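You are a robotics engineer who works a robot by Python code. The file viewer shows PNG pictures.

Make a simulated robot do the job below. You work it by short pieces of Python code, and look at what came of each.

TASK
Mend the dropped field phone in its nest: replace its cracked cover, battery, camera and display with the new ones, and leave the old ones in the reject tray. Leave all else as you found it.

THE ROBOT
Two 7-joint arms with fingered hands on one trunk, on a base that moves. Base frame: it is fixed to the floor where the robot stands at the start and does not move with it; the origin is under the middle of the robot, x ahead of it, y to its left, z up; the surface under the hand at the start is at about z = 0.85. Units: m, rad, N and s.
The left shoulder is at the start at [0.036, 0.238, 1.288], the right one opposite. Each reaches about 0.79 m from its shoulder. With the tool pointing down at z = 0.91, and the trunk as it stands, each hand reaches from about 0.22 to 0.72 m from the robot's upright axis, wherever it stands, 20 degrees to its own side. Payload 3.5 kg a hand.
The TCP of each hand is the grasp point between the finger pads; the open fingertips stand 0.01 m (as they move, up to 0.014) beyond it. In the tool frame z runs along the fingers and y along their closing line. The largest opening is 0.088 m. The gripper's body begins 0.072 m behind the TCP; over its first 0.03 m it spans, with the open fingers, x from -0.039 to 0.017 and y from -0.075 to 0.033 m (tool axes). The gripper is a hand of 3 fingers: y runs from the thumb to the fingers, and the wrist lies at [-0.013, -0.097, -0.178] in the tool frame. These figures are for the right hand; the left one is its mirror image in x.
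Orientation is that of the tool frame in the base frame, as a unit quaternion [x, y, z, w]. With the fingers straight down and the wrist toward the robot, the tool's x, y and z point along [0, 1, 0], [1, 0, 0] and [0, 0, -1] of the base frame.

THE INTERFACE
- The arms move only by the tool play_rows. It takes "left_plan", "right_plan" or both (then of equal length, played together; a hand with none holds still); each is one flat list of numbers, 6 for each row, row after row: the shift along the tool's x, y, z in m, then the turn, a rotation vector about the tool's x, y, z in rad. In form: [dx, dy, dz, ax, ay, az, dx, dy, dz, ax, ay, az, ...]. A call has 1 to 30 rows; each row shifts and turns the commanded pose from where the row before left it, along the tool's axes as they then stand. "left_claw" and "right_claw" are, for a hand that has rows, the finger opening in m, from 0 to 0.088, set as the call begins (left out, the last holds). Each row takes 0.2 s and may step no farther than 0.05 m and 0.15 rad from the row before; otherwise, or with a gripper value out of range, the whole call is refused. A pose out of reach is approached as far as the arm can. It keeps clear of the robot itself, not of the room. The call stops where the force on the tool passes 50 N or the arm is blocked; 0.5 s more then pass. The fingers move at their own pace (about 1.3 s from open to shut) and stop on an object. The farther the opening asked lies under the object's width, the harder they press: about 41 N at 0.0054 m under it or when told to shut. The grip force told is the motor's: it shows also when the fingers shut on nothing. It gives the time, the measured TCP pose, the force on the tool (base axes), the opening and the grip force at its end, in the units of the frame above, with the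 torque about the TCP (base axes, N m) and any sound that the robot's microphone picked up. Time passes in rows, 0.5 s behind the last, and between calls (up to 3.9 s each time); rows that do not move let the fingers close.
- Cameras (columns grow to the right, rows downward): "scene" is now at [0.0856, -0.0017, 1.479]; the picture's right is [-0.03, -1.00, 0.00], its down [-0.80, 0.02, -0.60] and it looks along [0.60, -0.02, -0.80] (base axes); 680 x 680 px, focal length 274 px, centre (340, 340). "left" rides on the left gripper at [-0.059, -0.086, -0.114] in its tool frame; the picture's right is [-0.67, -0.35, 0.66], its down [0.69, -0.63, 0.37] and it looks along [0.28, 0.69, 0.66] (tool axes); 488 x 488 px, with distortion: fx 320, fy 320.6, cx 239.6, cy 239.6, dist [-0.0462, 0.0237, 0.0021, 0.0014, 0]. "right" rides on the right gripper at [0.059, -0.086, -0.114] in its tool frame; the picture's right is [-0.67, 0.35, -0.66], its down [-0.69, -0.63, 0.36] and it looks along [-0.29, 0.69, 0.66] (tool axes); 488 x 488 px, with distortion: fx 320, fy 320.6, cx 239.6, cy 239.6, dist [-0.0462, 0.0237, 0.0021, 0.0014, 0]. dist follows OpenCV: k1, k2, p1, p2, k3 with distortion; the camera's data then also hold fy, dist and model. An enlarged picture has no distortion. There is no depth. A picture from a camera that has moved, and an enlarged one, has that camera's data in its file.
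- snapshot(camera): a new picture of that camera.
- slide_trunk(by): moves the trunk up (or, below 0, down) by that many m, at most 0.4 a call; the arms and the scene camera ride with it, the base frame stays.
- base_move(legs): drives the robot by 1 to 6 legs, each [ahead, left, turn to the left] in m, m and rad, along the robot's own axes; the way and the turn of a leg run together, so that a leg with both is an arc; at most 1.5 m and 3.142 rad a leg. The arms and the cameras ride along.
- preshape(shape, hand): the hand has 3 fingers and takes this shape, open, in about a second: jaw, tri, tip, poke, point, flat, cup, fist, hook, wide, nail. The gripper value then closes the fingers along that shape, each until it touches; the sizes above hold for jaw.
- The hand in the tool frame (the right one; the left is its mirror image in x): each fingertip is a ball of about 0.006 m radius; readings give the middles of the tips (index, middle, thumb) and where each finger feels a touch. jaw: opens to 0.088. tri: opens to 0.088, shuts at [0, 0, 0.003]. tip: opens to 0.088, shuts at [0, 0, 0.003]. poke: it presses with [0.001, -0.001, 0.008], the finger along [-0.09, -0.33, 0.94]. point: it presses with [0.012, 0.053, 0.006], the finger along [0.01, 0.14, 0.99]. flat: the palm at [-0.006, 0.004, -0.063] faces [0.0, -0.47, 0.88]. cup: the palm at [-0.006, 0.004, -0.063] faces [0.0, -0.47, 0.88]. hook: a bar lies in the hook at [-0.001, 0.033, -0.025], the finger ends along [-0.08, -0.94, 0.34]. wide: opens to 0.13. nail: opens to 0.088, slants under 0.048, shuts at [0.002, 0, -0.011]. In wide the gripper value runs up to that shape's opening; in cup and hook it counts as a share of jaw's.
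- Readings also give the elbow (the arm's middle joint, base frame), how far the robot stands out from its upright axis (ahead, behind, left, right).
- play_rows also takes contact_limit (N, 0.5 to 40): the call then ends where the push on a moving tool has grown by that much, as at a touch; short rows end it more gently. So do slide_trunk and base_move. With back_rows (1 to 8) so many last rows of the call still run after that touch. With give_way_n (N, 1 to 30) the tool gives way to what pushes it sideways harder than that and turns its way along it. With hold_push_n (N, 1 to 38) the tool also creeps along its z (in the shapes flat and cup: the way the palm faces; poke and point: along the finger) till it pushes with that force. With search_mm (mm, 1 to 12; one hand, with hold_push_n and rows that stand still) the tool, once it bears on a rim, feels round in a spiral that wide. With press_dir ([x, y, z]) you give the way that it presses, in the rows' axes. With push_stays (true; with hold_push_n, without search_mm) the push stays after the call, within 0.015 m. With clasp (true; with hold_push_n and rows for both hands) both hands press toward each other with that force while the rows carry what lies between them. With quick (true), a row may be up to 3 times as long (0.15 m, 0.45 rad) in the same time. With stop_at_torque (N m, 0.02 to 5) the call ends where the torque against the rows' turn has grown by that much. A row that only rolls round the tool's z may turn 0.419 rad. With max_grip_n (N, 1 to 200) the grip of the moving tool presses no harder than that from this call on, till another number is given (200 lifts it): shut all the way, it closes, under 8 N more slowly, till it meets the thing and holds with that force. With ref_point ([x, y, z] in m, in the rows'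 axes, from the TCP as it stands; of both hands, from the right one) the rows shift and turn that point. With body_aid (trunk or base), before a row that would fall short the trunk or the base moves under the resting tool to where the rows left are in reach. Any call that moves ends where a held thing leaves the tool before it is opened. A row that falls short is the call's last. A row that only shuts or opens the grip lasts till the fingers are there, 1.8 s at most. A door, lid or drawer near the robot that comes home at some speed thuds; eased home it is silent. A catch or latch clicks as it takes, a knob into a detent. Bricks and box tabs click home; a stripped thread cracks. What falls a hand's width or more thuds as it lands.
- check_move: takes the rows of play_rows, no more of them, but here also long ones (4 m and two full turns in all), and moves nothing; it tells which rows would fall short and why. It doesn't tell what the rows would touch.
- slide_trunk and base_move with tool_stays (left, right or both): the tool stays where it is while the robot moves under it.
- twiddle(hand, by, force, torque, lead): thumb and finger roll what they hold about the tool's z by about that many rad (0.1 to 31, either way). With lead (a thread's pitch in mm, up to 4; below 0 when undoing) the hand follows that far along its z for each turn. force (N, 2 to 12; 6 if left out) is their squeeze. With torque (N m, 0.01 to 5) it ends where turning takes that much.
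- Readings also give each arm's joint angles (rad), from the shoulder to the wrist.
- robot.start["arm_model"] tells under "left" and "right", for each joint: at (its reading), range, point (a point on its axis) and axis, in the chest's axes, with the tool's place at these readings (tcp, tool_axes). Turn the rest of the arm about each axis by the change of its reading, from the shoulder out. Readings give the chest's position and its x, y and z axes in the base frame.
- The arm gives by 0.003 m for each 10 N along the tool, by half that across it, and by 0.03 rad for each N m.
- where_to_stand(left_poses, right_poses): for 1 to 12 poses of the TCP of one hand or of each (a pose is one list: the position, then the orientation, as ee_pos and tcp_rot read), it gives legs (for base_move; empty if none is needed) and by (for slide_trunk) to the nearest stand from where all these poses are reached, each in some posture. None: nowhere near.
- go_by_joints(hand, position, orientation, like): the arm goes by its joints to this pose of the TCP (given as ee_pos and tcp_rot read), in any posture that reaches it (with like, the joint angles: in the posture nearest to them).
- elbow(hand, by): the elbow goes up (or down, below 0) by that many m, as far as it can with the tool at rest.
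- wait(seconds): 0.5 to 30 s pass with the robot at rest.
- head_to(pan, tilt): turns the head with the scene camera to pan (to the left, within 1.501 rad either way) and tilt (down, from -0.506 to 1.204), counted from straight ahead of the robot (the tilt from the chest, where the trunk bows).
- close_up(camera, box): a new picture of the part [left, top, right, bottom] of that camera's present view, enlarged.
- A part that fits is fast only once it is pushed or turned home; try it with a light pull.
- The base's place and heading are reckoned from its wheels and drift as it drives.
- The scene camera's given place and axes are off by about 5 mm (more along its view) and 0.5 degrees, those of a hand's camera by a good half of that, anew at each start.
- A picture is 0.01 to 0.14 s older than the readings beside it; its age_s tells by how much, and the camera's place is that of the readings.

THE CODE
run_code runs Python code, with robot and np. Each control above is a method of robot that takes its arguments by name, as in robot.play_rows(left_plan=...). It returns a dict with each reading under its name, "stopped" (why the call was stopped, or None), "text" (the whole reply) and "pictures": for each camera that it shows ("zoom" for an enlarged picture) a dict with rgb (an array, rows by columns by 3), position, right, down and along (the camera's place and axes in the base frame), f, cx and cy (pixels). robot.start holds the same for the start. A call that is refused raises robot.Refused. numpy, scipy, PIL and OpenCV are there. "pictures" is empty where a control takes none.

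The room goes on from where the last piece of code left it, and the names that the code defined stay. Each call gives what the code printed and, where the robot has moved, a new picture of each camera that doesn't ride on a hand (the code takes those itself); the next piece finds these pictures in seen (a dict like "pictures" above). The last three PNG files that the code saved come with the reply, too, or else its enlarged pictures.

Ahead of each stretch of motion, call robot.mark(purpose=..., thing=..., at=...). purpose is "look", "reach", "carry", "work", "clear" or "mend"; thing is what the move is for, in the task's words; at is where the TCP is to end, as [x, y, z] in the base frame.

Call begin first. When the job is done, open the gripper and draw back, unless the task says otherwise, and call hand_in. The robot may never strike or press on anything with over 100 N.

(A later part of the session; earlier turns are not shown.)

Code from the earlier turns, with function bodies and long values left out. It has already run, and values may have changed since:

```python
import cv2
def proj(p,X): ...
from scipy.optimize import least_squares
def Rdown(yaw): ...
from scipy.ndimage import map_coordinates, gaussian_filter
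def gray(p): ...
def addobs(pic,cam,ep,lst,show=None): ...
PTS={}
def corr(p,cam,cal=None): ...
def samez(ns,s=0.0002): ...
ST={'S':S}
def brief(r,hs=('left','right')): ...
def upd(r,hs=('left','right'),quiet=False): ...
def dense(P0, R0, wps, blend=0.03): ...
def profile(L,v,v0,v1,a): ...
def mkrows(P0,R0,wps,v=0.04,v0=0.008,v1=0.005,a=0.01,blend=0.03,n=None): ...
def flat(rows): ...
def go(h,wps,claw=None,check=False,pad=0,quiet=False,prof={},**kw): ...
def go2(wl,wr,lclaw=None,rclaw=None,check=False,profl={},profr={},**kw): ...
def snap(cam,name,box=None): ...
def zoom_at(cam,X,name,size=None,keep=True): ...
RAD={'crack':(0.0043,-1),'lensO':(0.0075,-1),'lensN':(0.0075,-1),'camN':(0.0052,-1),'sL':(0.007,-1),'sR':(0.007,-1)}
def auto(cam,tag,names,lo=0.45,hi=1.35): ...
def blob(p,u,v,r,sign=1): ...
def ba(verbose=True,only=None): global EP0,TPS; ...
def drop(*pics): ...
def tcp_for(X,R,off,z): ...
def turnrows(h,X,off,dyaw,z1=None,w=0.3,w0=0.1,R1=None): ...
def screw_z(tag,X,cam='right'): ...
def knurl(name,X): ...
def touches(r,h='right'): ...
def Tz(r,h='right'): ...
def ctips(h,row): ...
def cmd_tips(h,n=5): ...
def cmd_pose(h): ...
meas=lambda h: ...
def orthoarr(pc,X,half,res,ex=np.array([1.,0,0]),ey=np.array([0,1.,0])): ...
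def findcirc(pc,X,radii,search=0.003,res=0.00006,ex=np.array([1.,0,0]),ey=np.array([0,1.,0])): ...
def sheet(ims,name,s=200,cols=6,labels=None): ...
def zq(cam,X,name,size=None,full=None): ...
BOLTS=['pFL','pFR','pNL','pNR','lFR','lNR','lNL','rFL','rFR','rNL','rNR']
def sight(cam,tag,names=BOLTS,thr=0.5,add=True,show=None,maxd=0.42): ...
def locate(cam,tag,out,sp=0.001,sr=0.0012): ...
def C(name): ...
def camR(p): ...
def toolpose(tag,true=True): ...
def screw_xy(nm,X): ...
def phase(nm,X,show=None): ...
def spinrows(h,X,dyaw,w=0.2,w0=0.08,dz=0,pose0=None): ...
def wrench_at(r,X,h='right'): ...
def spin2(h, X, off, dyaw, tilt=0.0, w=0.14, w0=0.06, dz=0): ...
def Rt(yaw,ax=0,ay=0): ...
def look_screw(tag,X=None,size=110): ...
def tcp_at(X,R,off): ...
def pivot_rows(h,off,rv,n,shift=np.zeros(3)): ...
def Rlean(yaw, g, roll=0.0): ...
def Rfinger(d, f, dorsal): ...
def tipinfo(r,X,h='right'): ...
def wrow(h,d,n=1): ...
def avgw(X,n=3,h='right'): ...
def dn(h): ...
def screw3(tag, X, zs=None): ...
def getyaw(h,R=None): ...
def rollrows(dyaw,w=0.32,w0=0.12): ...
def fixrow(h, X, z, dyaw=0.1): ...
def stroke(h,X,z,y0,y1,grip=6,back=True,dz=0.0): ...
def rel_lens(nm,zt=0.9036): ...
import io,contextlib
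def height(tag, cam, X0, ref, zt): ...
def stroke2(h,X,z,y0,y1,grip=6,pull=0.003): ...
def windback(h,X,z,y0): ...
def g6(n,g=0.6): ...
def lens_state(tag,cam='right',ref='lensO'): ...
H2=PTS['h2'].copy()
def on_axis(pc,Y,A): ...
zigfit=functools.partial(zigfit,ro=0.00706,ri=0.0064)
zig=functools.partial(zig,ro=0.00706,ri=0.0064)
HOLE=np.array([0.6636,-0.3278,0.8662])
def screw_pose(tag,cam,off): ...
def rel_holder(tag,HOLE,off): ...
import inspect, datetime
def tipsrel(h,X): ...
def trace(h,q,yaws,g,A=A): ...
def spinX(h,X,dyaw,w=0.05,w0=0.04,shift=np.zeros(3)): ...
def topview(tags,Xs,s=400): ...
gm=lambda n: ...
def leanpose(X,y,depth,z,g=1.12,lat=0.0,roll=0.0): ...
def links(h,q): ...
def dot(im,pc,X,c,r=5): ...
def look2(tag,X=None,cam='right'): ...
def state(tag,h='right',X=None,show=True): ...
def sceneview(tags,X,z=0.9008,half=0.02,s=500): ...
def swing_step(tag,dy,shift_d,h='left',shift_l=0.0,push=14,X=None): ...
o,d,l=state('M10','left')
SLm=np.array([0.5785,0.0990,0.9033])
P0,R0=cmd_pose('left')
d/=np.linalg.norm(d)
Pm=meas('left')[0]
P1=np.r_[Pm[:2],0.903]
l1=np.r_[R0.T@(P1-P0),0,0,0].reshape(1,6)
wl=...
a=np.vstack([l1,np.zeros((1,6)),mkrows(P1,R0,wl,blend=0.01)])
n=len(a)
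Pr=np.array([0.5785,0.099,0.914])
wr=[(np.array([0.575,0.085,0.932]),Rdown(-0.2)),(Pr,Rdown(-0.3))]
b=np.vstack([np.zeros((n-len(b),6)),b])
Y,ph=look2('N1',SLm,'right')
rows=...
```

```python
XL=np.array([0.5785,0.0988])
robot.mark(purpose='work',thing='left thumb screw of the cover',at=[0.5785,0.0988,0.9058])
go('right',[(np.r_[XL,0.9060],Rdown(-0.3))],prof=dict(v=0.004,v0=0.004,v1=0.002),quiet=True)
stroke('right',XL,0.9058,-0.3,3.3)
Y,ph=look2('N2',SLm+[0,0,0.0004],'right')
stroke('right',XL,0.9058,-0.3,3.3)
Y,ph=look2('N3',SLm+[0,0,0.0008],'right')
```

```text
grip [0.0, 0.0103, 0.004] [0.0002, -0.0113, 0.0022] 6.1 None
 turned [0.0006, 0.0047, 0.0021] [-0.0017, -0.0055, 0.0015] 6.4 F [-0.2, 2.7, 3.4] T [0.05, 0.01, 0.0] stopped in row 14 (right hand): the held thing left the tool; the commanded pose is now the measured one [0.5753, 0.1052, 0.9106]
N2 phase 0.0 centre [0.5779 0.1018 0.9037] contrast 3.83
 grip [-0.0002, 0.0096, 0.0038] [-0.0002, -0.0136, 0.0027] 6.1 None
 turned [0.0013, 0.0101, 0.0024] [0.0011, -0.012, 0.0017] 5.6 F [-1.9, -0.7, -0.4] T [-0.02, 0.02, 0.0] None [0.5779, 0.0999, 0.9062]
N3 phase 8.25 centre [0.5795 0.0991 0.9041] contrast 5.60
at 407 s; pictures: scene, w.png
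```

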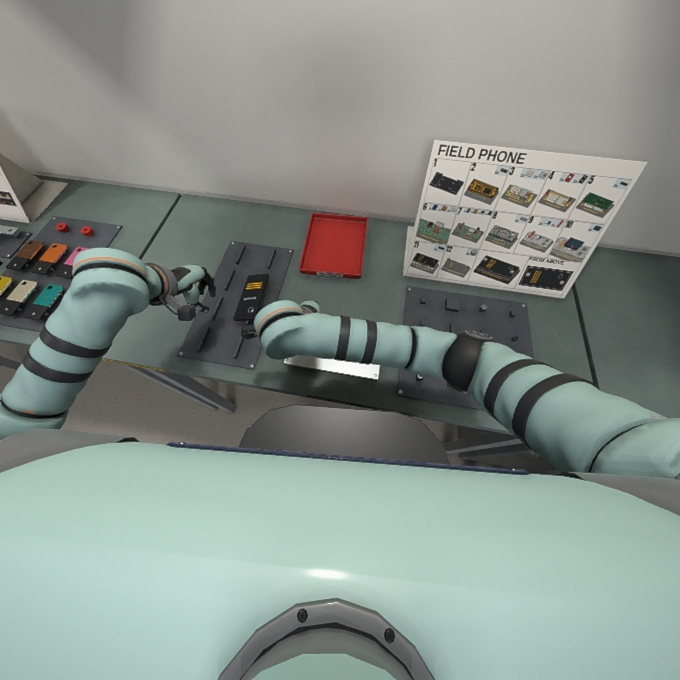

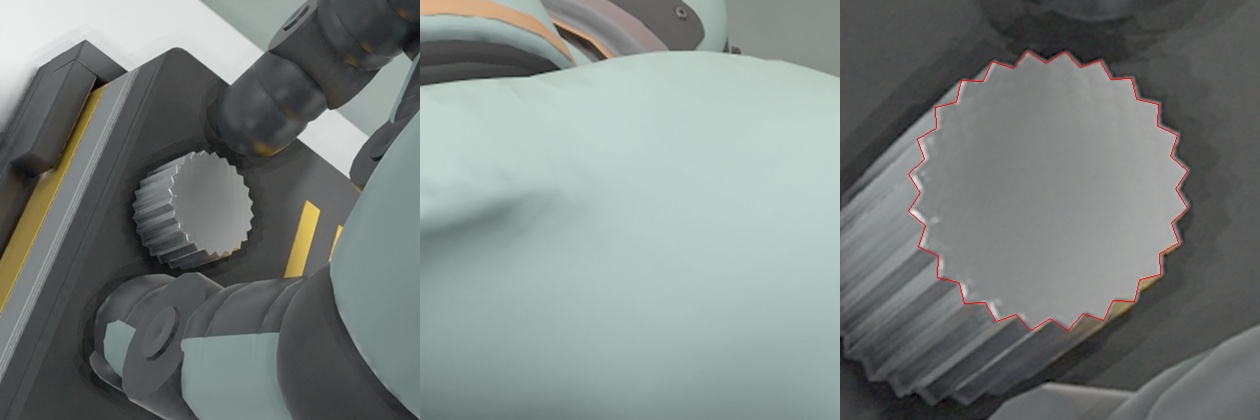

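```python
XL=np.array([0.5787,0.0990])
for k in range(3):
    r=stroke('right',XL,0.9058+0.0002*k,-0.3,3.1)
    if r['stopped']: break
    Y,ph=look2('N%d'%(4+k),SLm+[0,0,0.0012+0.0004*k],'right')
snap('right','N6f')
o=sight('right','N7',BOLTS+['crack'],add=False); print([(x[1],x[4].round(1)) for x in o])
```

```text
grip [0.0019, 0.0102, 0.0032] [-0.0006, -0.0122, 0.0022] 6.3 None
 turned [0.0015, 0.0061, 0.0023] [0.0009, -0.0044, 0.0004] 6.0 F [0.5, 15.0, 0.4] T [0.12, 0.02, -0.12] stopped in row 13 (right hand): the held thing left the tool; the commanded pose is now the measured one [0.5766, 0.1114, 0.9102]
[('pFL', array([0.7, 0.4])), ('pFR', array([ 0.2, -1. ])), ('pNL', array([-0.4,  0.7])), ('lFR', array([2.2, 0.4]))]
at 419 s; pictures: scene, N6f.png
```

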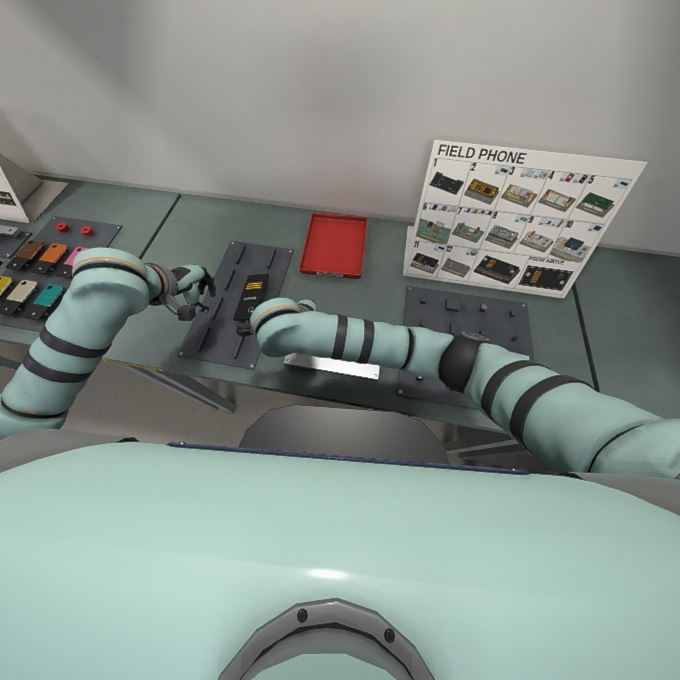

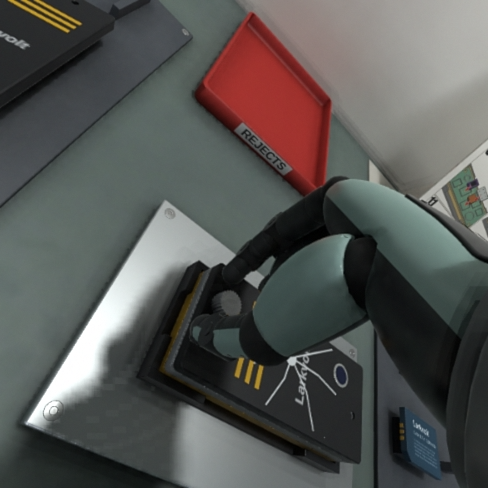

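```python
print(cmd_pose('right')[0],meas('right')[0],ST['S']['right_joint angles'],ST['S']['right_wrist_force'])
locate('right','N7',o)
for n in ['lensO']:
    zq('right',PTS[n],'N7l'); L,r_,s,vis=findcirc(C('N7l'),PTS[n],[RAD[n][0]],search=0.005); print(n,(L-PTS[n])*1000,s)
Y,ph=look2('N7a',SLm+[0,0,0.0012],'right')
snap('right','N7b',[130,230,380,480])
```

```text
[0.5765 0.1089 0.909 ] [0.5761 0.1069 0.9092] [0.796, -0.017, -1.225, 1.588, 0.918, -2.3, 2.501] [0.3, -0.1, 0.2]
N7 used ['pFL', 'pFR', 'pNL', 'lFR'] cam shift mm [ 0.36 -0.89 -1.13] rot [ 0.3 -0.5 -0.7] res 0.7
lensO [0.54 0.78 0.  ] 0.9653697536296625
N7a phase 0.75 centre [0.5782 0.0993 0.9045] contrast 4.50
at 419 s; pictures: scene, w.png, N7b.png
```

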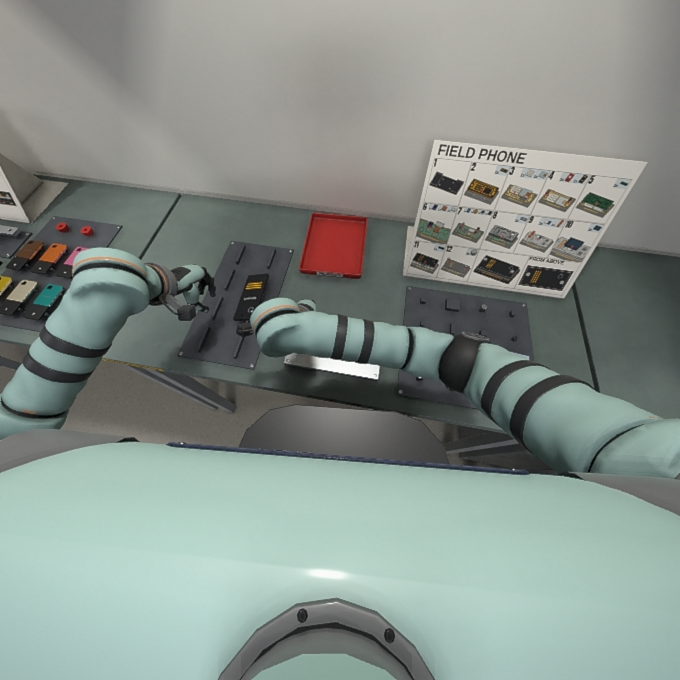

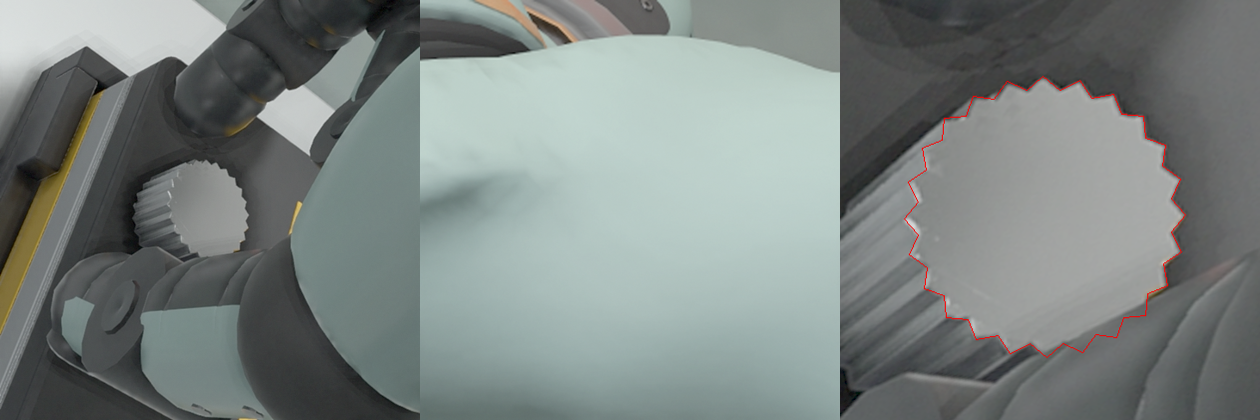

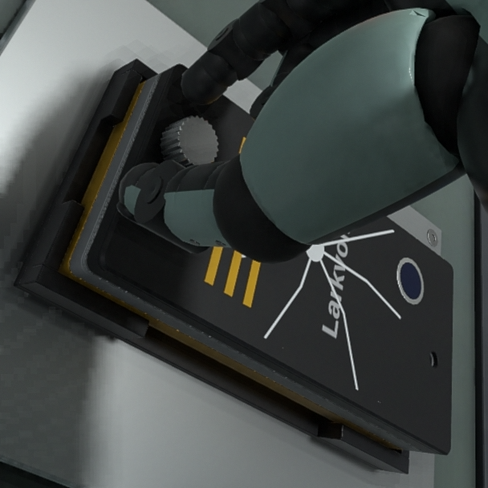

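```python
XL=np.array([0.5785,0.0992])
go('right',[(np.r_[XL,0.9062],Rdown(-0.3))],prof=dict(v=0.005,v0=0.004,v1=0.003),quiet=True)
for k in range(4):
    r=stroke('right',XL,0.9060+0.0003*k,-0.3,2.5)
    if r['stopped']: break
    Y,ph=look2('N%d'%(8+k),SLm+[0,0,0.0015+0.0003*k],'right')
o=sight('right','N12',BOLTS,add=False); locate('right','N12',o); print(height('N12a','right',SLm,'lensO',0.9057))
```

```text
grip [-0.0001, 0.0115, 0.003] [0.0002, -0.0111, 0.0026] 6.0 None
 turned [0.0012, 0.0108, 0.0028] [0.0002, -0.0111, 0.0026] 3.2 F [0.2, -1.0, 0.6] T [0.01, -0.03, -0.04] None [0.5777, 0.0988, 0.9069]
N8 phase 12.75 centre [0.5779 0.0999 0.9048] contrast 6.99
 grip [0.0011, 0.0102, 0.0042] [-0.0004, -0.0125, 0.002] 6.2 None
 turned [0.0011, 0.0102, 0.0042] [0.0011, -0.0124, 0.0028] 3.0 F [-0.4, -0.2, -0.3] T [-0.03, -0.01, -0.04] None [0.5767, 0.0993, 0.9068]
N9 phase 2.25 centre [0.5792 0.0983 0.9051] contrast 6.07
 grip [0.0005, 0.0106, 0.0029] [-0.0004, -0.0116, 0.0021] 5.5 None
 turned [0.0001, 0.0105, 0.003] [0.0016, -0.0112, 0.0027] 6.2 F [-1.8, -3.4, 1.6] T [-0.01, 0.0, -0.03] None [0.5778, 0.0985, 0.9077]
N10 phase 3.75 centre [0.5789 0.0986 0.9054] contrast 6.08
 grip [0.0009, 0.0099, 0.0032] [-0.0006, -0.0115, 0.0026] 5.9 None
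 turned [0.0009, 0.0099, 0.0032] [0.0013, -0.0118, 0.0018] 3.3 F [0.6, -1.5, 0.2] T [0.03, -0.01, -0.01] None [0.5786, 0.0997, 0.9076]
N11 phase 6.75 centre [0.5792 0.1006 0.9057] contrast 5.33
N12 used ['pFL', 'pFR', 'pNL', 'lFR'] cam shift mm [-0.65 -0.85  0.61] rot [-0.1  0.4 -0.6] res 0.6
N12a ref 0.95 top z 0.9059 miss 0.0007 phase 6.75
0.9059416992468602
at 454 s; pictures: scene, w.png
```

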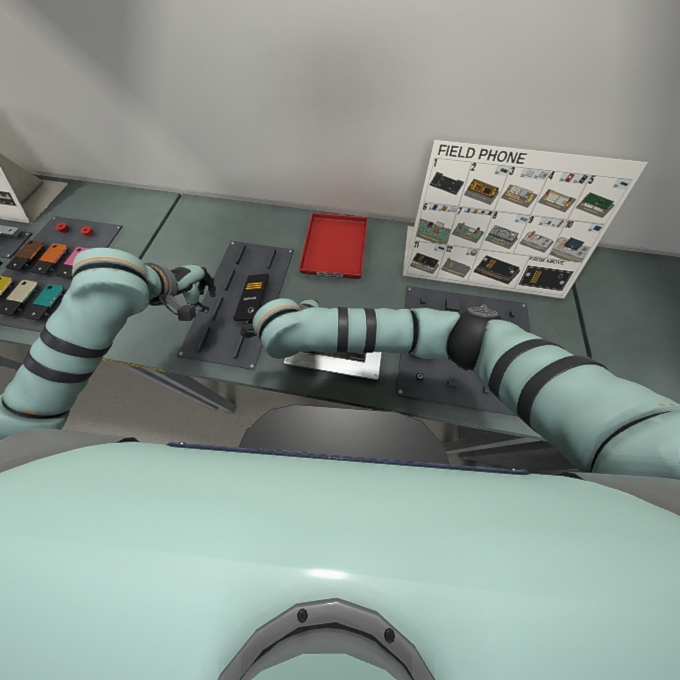

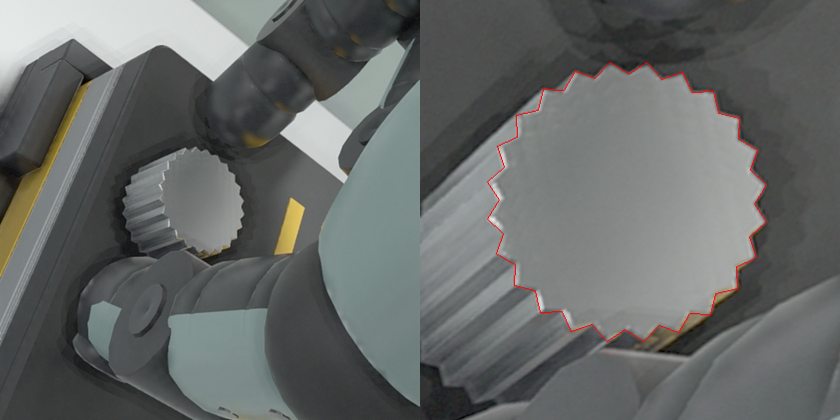

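```python
for k in range(2):
    r=stroke('right',XL,0.9067+0.0002*k,-0.3,2.5)
    if r['stopped']: break
o=sight('right','N13',BOLTS,add=False); locate('right','N13',o); print(height('N13a','right',SLm,'lensO',0.9063))
if not r['stopped']:
    r=stroke2('right',XL,0.9068,-0.3,1.3)
    o=sight('right','N14',BOLTS+['crack'],add=False); print([(x[1],x[4].round(1)) for x in o]); locate('right','N14',[x for x in o if x[1] in BOLTS])
    zq('right',SLm+[0,0,0.002],'N14a',size=130); zq('scene',SLm,'N14s',size=60); sheet([gm('N14a'),gm('N14s')],'w.png',s=500)
```

```text
grip [0.0007, 0.0111, 0.0031] [0.0, -0.01, 0.003] 5.5 None
 turned [-0.0001, 0.0116, 0.0034] [0.0015, -0.0095, 0.0025] 6.1 F [-2.4, -3.9, -0.4] T [-0.05, 0.01, -0.01] None [0.5799, 0.0986, 0.9062]
 grip [0.0013, 0.0106, 0.0028] [0.0001, -0.011, 0.003] 5.9 None
 turned [0.0013, 0.0106, 0.0028] [0.0008, -0.011, 0.0022] 6.1 F [-0.2, -1.1, -0.6] T [0.01, 0.0, 0.0] None [0.5777, 0.1005, 0.9068]
N13 used ['pFL', 'pFR', 'pNL', 'lFR'] cam shift mm [-0.45  0.98  1.5 ] rot [0.3 0.5 0.3] res 0.6
N13a ref 0.95 top z 0.9063 miss 0.0007 phase 0.0
0.9062943228146347
 pulled [0.0, 0.0107, 0.0034] [0.0002, -0.0109, 0.0025] 5.8 F [-0.07, -0.26, 0.23] None [0.5795, 0.0982, 0.9091] [[0.0007, 0.0062, 0.0035], None, [-0.0002, -0.0063, 0.0019]]
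[('pNL', array([-1.6,  0.4])), ('lNR', array([-1.5,  0.4])), ('lNL', array([-1.4,  0.8])), ('crack', array([-1.6,  0.5]))]
N14 used ['pNL', 'lNR', 'lNL'] cam shift mm [ 1.46 -0.28 -0.1 ] rot [-0.2  0.1 -0.2] res 0.3
at 476 s; pictures: scene, w.png
```

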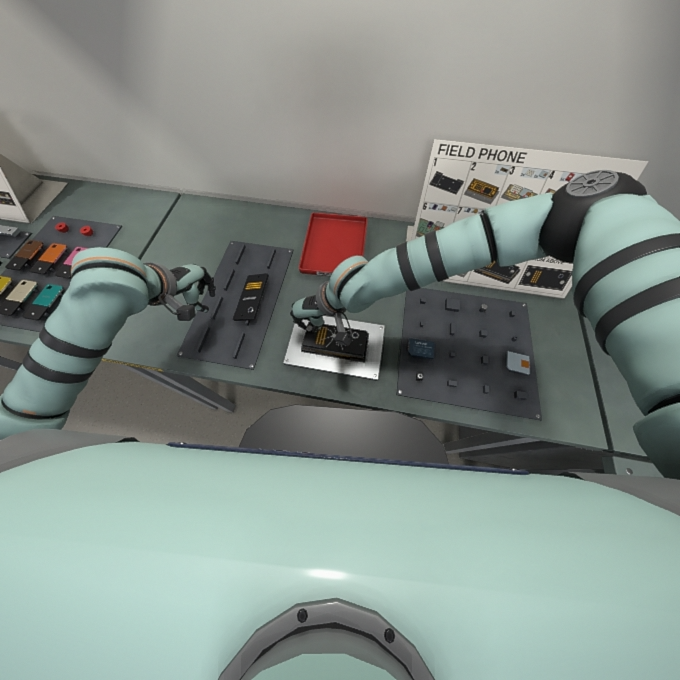

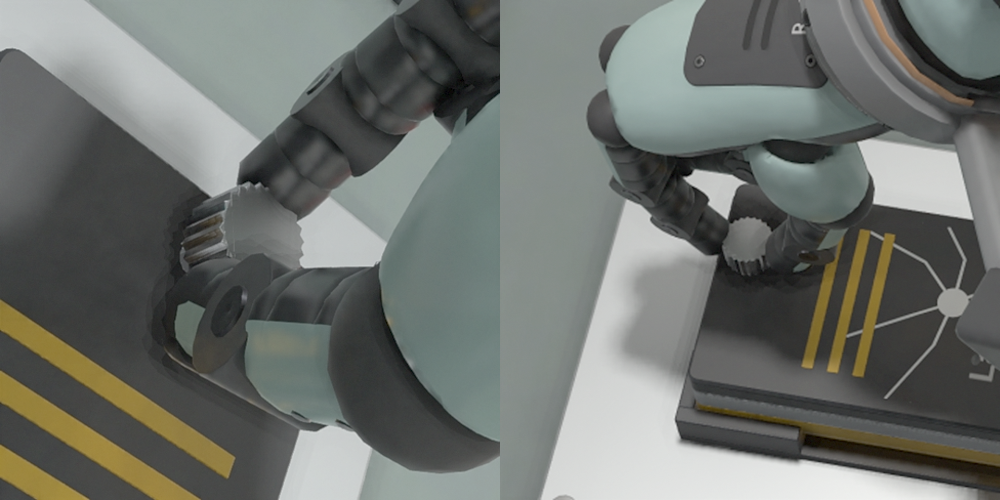

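```python
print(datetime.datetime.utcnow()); print(ST['S']['time_s'],cmd_pose('right')[0],getyaw('right'))
print(HOLE,H2,PTS['h1'],PTS['h2'],RAD.get('h1'),RAD.get('h2'))
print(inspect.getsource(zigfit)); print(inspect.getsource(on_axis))
zq('scene',PTS['h2'],'H2s',size=30); zq('scene',PTS['h1'],'H1s',size=30); snap('scene','RM',[390,280,550,440])
sheet([gm('H1s'),gm('H2s')],'w.png',s=400)
```

```text
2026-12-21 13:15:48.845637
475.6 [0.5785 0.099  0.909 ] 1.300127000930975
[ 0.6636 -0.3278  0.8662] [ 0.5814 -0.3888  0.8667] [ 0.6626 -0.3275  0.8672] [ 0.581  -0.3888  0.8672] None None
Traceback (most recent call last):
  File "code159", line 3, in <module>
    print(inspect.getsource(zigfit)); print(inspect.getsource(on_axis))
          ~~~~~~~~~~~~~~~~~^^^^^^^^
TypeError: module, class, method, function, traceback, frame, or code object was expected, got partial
at 476 s; pictures: scene
```

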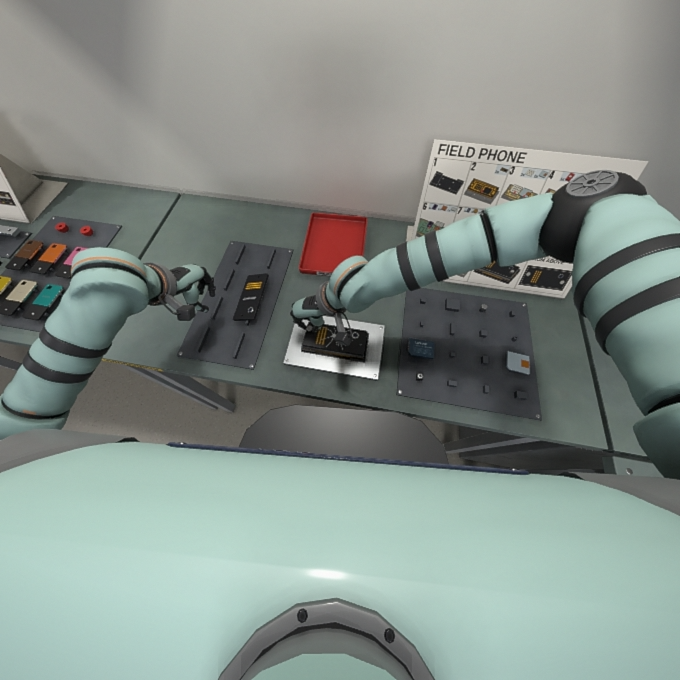

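```python
zq('scene',PTS['h2'],'H2s',size=30); zq('scene',PTS['h1'],'H1s',size=30); snap('scene','RM',[390,280,550,440])
sheet([gm('H1s'),gm('H2s')],'w.png',s=400)
```

```text
at 476 s; pictures: RM.png, w.png
```

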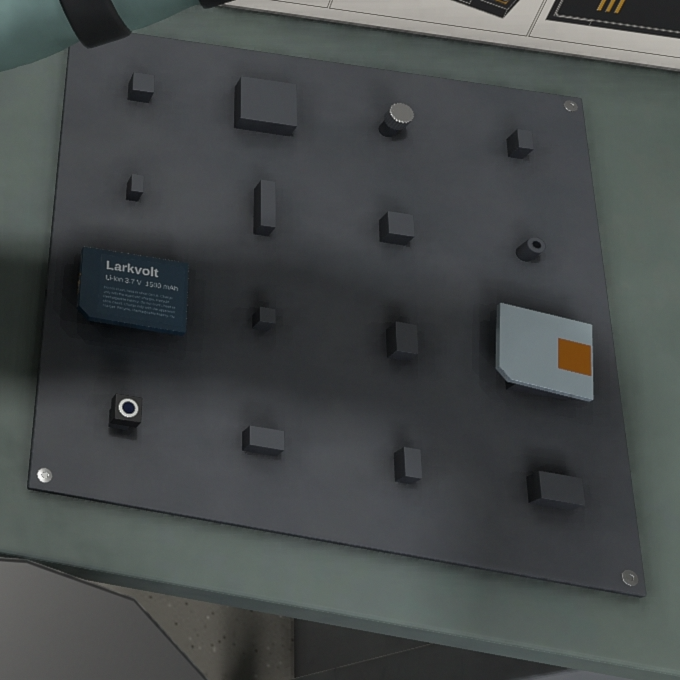

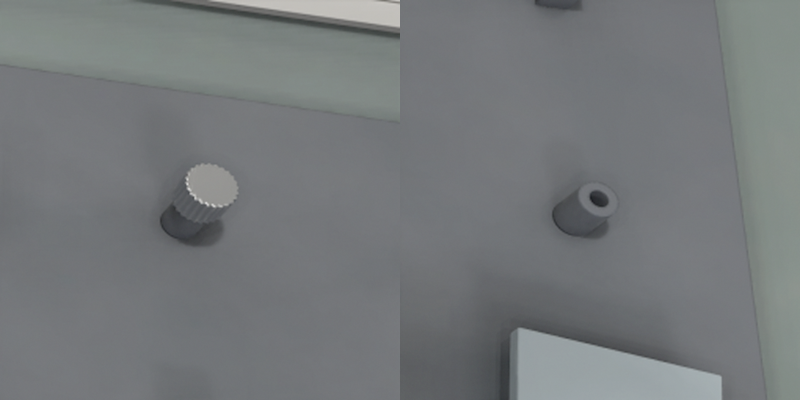

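```python
HOLE2=np.array([0.5817,-0.3890,0.8662])
robot.mark(purpose='carry',thing='left thumb screw of the cover',at=[0.5817,-0.389,0.875])
P0,R0=cmd_pose('right')
wps=[(P0+[0,0,0.03],R0),(np.array([0.585,-0.15,0.955]),Rdown(0.75)),(np.array([HOLE2[0],HOLE2[1],0.925]),Rdown(0.2)),(np.array([HOLE2[0],HOLE2[1],0.892]),Rdown(0.2))]
go('right',wps,check=True,prof=dict(v0=0.004,blend=0.018))
r=go('right',wps,prof=dict(v0=0.004,blend=0.018))
offS=np.array([0.0005,0,0.0005])
zq('right',HOLE2+[0,0,0.01],'P1z',size=130)
d,x=rel_holder('P1',HOLE2,offS)
Hh,rr_,s_,v_=findcirc(C('P1z'),HOLE2,[0.0023],search=0.003); print('hole',Hh,s_); sheet([gm('P1z'),v_],'w2.png',s=488)
```

```text
18 every row is in reach
right fingertips at the last pose, as now bent (base frame): [[0.592, -0.387, 0.889], [0.581, -0.396, 0.941], [0.571, -0.391, 0.89]]
t 480.2 stopped: None
right [ 0.58   -0.3901  0.8934] yaw 0.200 zax [-0.003 -0.    -1.   ] F [-0.4, -0.6, -0.1] T [-0.01, -0.02, -0.04] w 0.0092 gf 5.6 q [ 0.83  1.55 -1.58  1.9   0.44 -0.32  1.34] tips [[0.0003, 0.0103, 0.0032], [-0.0065, -0.0022, -0.0493], [0.0013, -0.0119, 0.003]]
  | right_touch: [[0.0007, 0.0067, 0.0031], -, [0.0007, -0.0063, 0.0038]]
  | right joints allow a turn about the tool's z of: [1.571, -5.061]
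P1 used [] cam shift mm [0. 0. 0.] rot [0. 0. 0.] res None
P1a centre [ 0.58   -0.3893  0.8925] tilt [0.003 0.016] sd [0.0006 0.0002 0.0007 0.0098 0.0107] n 29
  in tool [ 0.0014 -0.0004  0.0011] shank tip [ 0.5798 -0.3892  0.879 ]
foot 0.39 tip-hole [-0.0019  0.0003  0.0128]
hole [ 0.5817 -0.3896  0.8662] 0.8933567921643482
at 480 s; pictures: scene, w.png, w2.png
```

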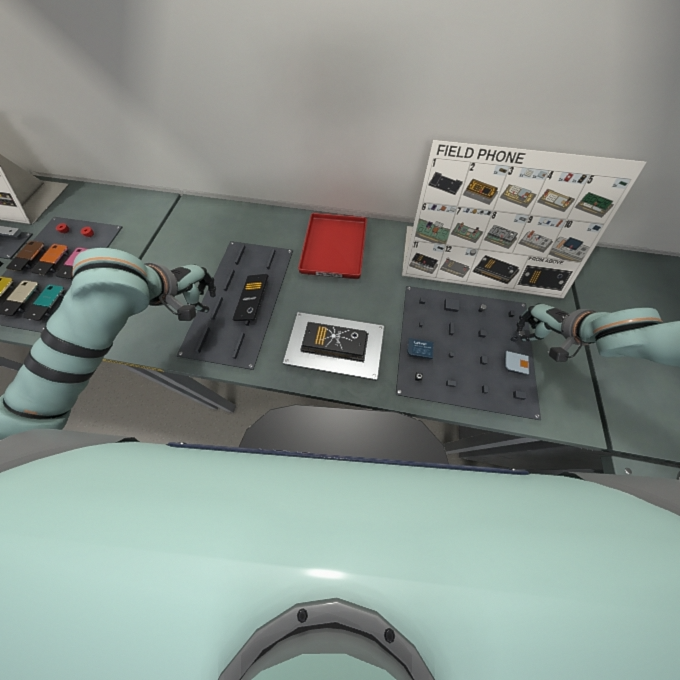

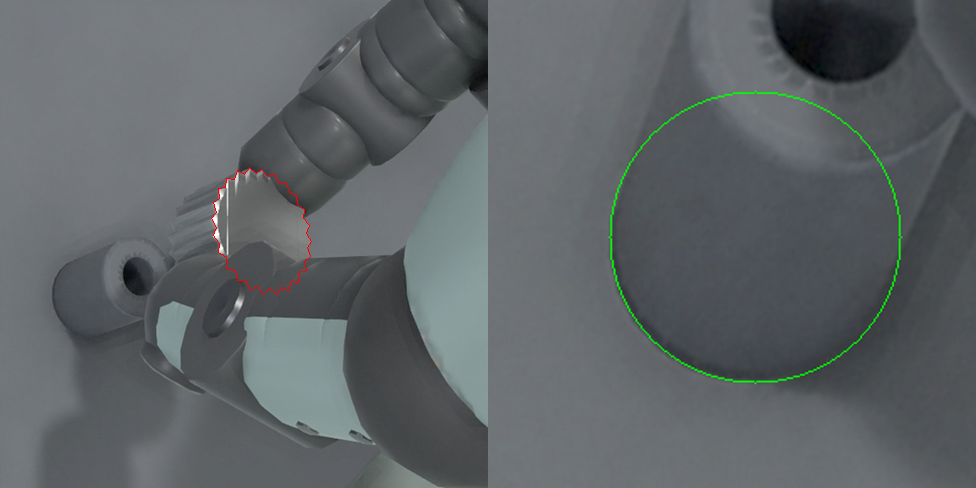

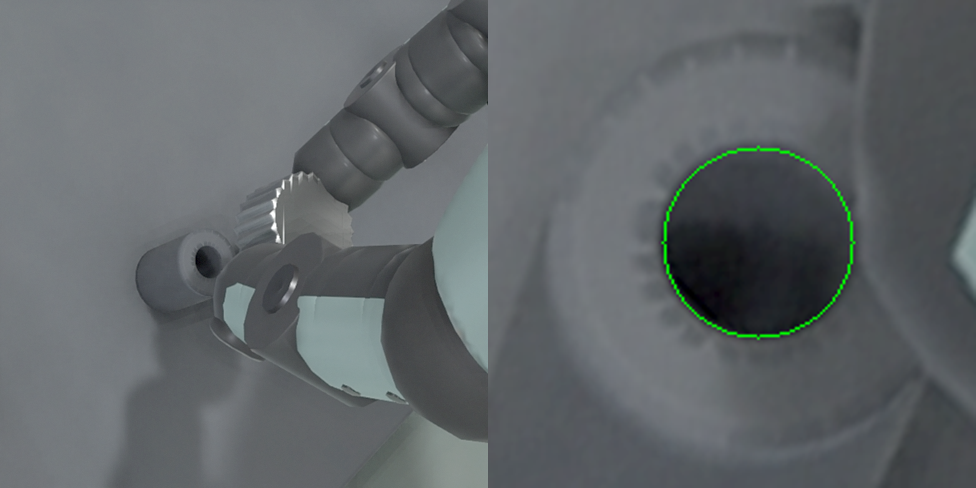

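```python
r=upd(robot.play_rows(right_plan=wrow('right',[0.0016,-0.0002,-0.0095],3)),('right',))
d,x=rel_holder('P2',HOLE2,np.array([0.0014,-0.0004,0.0011]))
zq('scene',HOLE2+[0,0,0.008],'P2s',size=30); sheet([gm('P2s')],'w2.png',s=488)
```

```text
t 481.1 stopped: None
right [ 0.5821 -0.3895  0.8834] yaw 0.200 zax [-0.003 -0.    -1.   ] F [0.8, -0.4, 0.4] T [0.01, 0.0, 0.01] w 0.0103 gf 6.0 q [ 0.8   1.52 -1.56  1.87  0.42 -0.32  1.35] tips [[0.0003, 0.0103, 0.0032], [-0.0065, -0.0022, -0.0493], [0.0002, -0.0106, 0.0018]]
  | right_touch: [[0.0003, 0.0068, 0.0031], -, [-0.0004, -0.0075, 0.0022]]
  | right joints allow a turn about the tool's z of: [1.571, -5.061]
P2 used [] cam shift mm [0. 0. 0.] rot [0. 0. 0.] res None
P2a centre [ 0.5825 -0.3882  0.8823] tilt [-0.004  0.045] sd [0.0007 0.0002 0.0008 0.0103 0.0098] n 29
  in tool [0.0012 0.0001 0.0009] shank tip [ 0.5819 -0.3883  0.8688]
foot 0.41 tip-hole [-0.0011  0.0008  0.0026]
at 481 s; pictures: scene, w.png, w2.png
```

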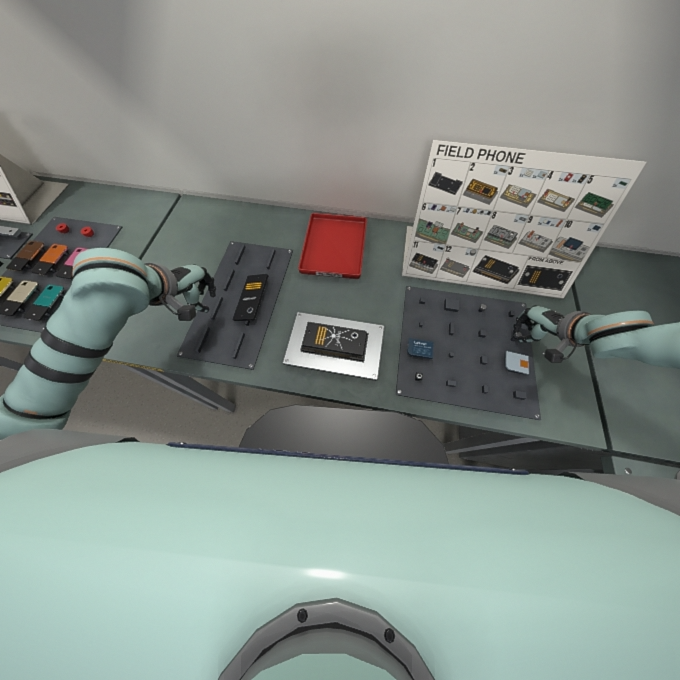

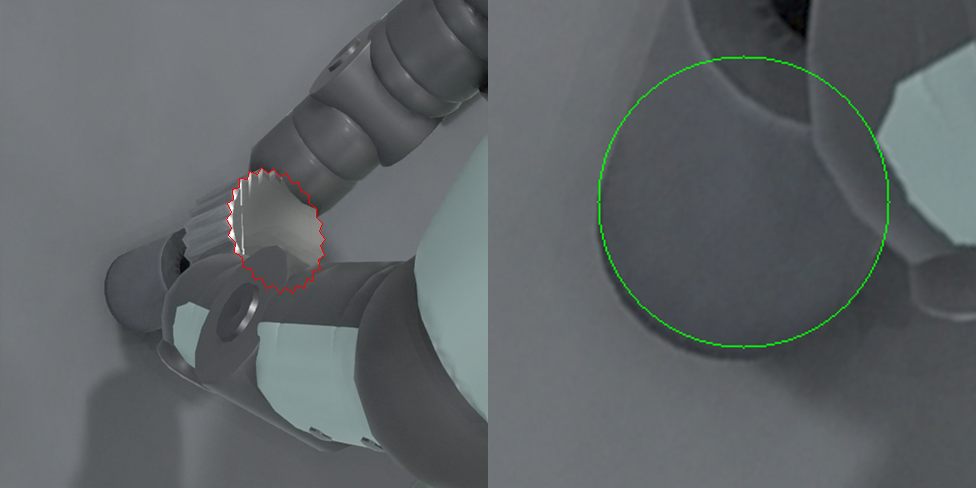

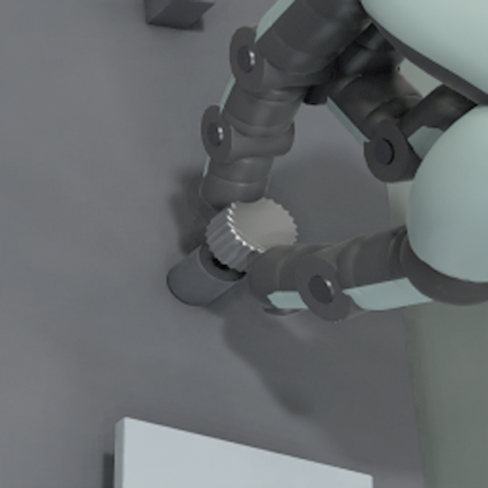

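```python
r=upd(robot.play_rows(right_plan=wrow('right',[0.0005,-0.0007,-0.001],1)+wrow('right',[0,0,-0.008],5),contact_limit=2.5),('right',))
x,tip,vis=screw_pose('P3','right',np.array([0.0012,0,0.0009]))
zq('scene',HOLE2+[0,0,0.008],'P3s',size=30); sheet([vis,gm('P3s')],'w.png',s=488)
```

```text
t 482.4 stopped: stopped in row 4 (right hand): the force on the tool changed by as much as was asked; the commanded pose now lies on the row's line, as far along as the tool got
right [ 0.5832 -0.3905  0.8798] yaw 0.200 zax [-0.003 -0.    -1.   ] F [0.2, -0.4, -0.3] T [0.02, 0.02, 0.0] w 0.0119 gf 6.0 q [ 0.79  1.51 -1.56  1.86  0.41 -0.32  1.35] tips [[0.0005, 0.0106, 0.0022], [-0.0065, -0.0022, -0.0493], [-0.0001, -0.0122, 0.002]]
  | right_touch: [[0.0008, 0.0065, 0.0034], -, [0.0004, -0.0077, 0.0018]]
  | right joints allow a turn about the tool's z of: [1.571, -5.061]
  | stopped in row 4 (right hand): the force on the tool changed by as much as was asked; the commanded pose now lies on the row's line, as far along as the tool got
P3 used [] cam shift mm [0. 0. 0.] rot [0. 0. 0.] res None
P3a centre [ 0.5823 -0.3899  0.8805] tilt [0.028 0.028] sd [0.0006 0.0002 0.0007 0.0097 0.0085] n 30
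  in tool [ 0.0008 -0.0008  0.0006] shank tip [ 0.582  -0.3895  0.867 ]
at 482 s; pictures: scene, w.png
```

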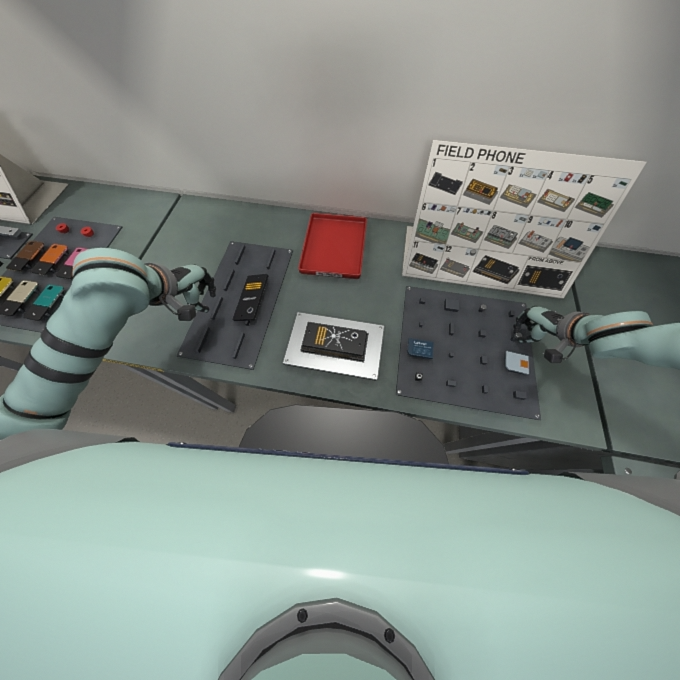

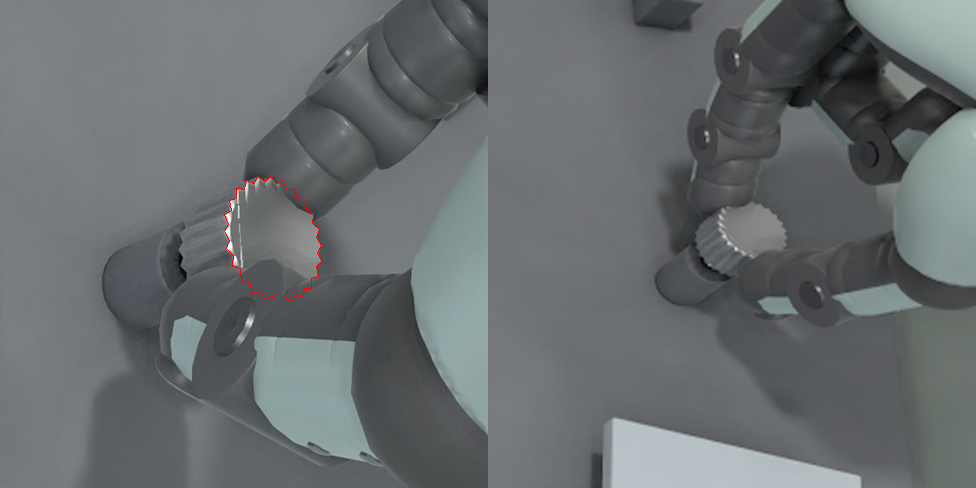

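```python
def fitarc(nm,X0,r,angs,rg=0.0008,sign=0):
    # fit a horizontal circle's visible arc (angles in degrees from +x, CCW) by radial gradient maxima
    pc=C(nm); g=gaussian_filter(np.log(gray(pc)+12),1.0); X=np.array(X0,float)
    for it in range(3):
        A=[];b=[]
        for a in np.radians(angs):
            u=np.array([np.cos(a),np.sin(a),0]); off=np.linspace(-rg,rg,41); uv=proj(pc,X+np.outer(r+off,u))
            pr=np.gradient(map_coordinates(g,[uv[:,1],uv[:,0]],order=1)); pr=np.abs(pr) if sign==0 else pr*sign; j=np.argmax(pr)
            if 0<j<40: A.append(u[:2]); b.append(off[j])
        s=least_squares(lambda y:np.r_[(np.array(A)@y-b)/0.0001,y/0.003],[0,0],loss='cauchy',x_scale=1e-3); X[:2]+=s.x
    return X,len(b)
def drawc(im,pc,X,r,c=(0,255,0)):
    a=np.linspace(0,2*np.pi,60); cv2.polylines(im,[np.round(proj(pc,np.array(X)+r*np.stack([np.cos(a),np.sin(a),0*a],1))*8).astype(np.int32)],True,c,1,cv2.LINE_AA,3)
# holder shape from the clear picture
Hh=np.array([0.5817,-0.3896,0.8662])
for r_ in [0.0048,0.005,0.0052,0.0054]:
    print(r_,fitarc('P1a',np.r_[Hh[:2],0.8542],r_,np.arange(120,260,6))[0],fitarc('P1a',Hh,r_,np.arange(30,230,6))[0])
ims=[]
for nm,angs in [('P1a',np.arange(120,260,6)),('P3a',np.arange(120,250,6)),('P3s',np.arange(70,230,6))]:
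    B,n=fitarc(nm,[0.5817,-0.3896,0.8542],0.0052,angs,rg=0.0015); B,n=fitarc(nm,B,0.0052,angs); im=gm(nm).copy(); pc=C(nm)
    drawc(im,pc,B,0.0052); drawc(im,pc,B+[0,0,0.012],0.0052); drawc(im,pc,B+[0,0,0.012],0.0023,(255,255,0)); print(nm,B,n); ims.append(im)
with contextlib.redirect_stdout(io.StringIO()): Ys,ph,v=zig('P3s',np.r_[x[:2],0.8802],search=0.003)
print('scene head',Ys); Ya,ph,v=zig('P3a',np.r_[x[:2],0.8802],search=0.003)
sheet(ims,'w.png',s=600)
```

```text
0.0048 [ 0.5816 -0.3895  0.8542] [ 0.5813 -0.3896  0.8662]
0.005 [ 0.5818 -0.3896  0.8542] [ 0.5815 -0.3897  0.8662]
0.0052 [ 0.5821 -0.3895  0.8542] [ 0.5817 -0.3898  0.8662]
0.0054 [ 0.5823 -0.3894  0.8542] [ 0.5819 -0.39    0.8662]
P1a [ 0.5821 -0.3895  0.8542] 22
P3a [ 0.5827 -0.3893  0.8542] 21
P3s [ 0.5821 -0.3896  0.8542] 27
scene head [ 0.582  -0.3896  0.8802]
P3a phase 0.0 centre [ 0.5825 -0.3899  0.8802] contrast 3.46
at 482 s; pictures: w.png
```

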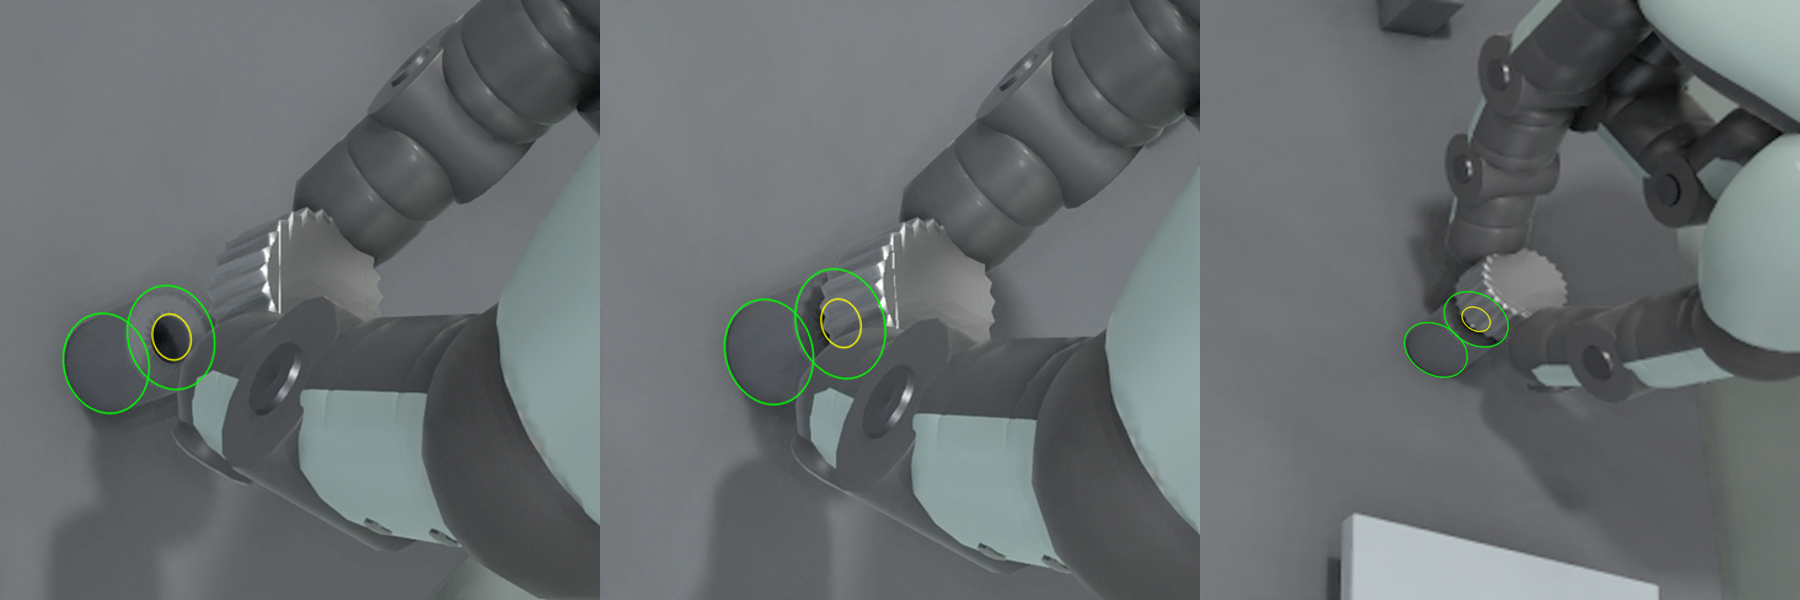

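```python
r=upd(robot.play_rows(right_plan=wrow('right',[0,0.0001,-0.0068],5),contact_limit=3.5),('right',))
x,tip,vis=screw_pose('P4','right',np.array([0.001,-0.0005,0.0007]))
zq('scene',HOLE2+[0,0,0.008],'P4s',size=30); sheet([vis,gm('P4s')],'w.png',s=488)
```

```text
t 484.3 stopped: stopped in row 5 (right hand): the force on the tool changed by as much as was asked; the commanded pose now lies on the row's line, as far along as the tool got
right [ 0.5843 -0.3893  0.8759] yaw 0.200 zax [-0.003 -0.    -1.   ] F [-1.8, -0.2, 1.0] T [-0.02, -0.02, 0.02] w 0.0118 gf 6.7 q [ 0.78  1.5  -1.55  1.85  0.4  -0.32  1.35] tips [[0.0005, 0.0106, 0.0022], [-0.0065, -0.0022, -0.0493], [-0.0001, -0.0122, 0.002]]
  | right_touch: [[0.0009, 0.0062, 0.0027], -, [-0.0005, -0.0077, 0.0018]]
  | right joints allow a turn about the tool's z of: [1.745, -5.061]
  | stopped in row 5 (right hand): the force on the tool changed by as much as was asked; the commanded pose now lies on the row's line, as far along as the tool got
P4 used [] cam shift mm [0. 0. 0.] rot [0. 0. 0.] res None
P4a centre [ 0.5839 -0.3891  0.8738] tilt [0.008 0.039] sd [0.0007 0.0003 0.0008 0.0105 0.0091] n 30
  in tool [ 0.0008 -0.0006  0.0007] shank tip [ 0.5833 -0.389   0.8603]
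at 484 s; pictures: scene, w.png
```

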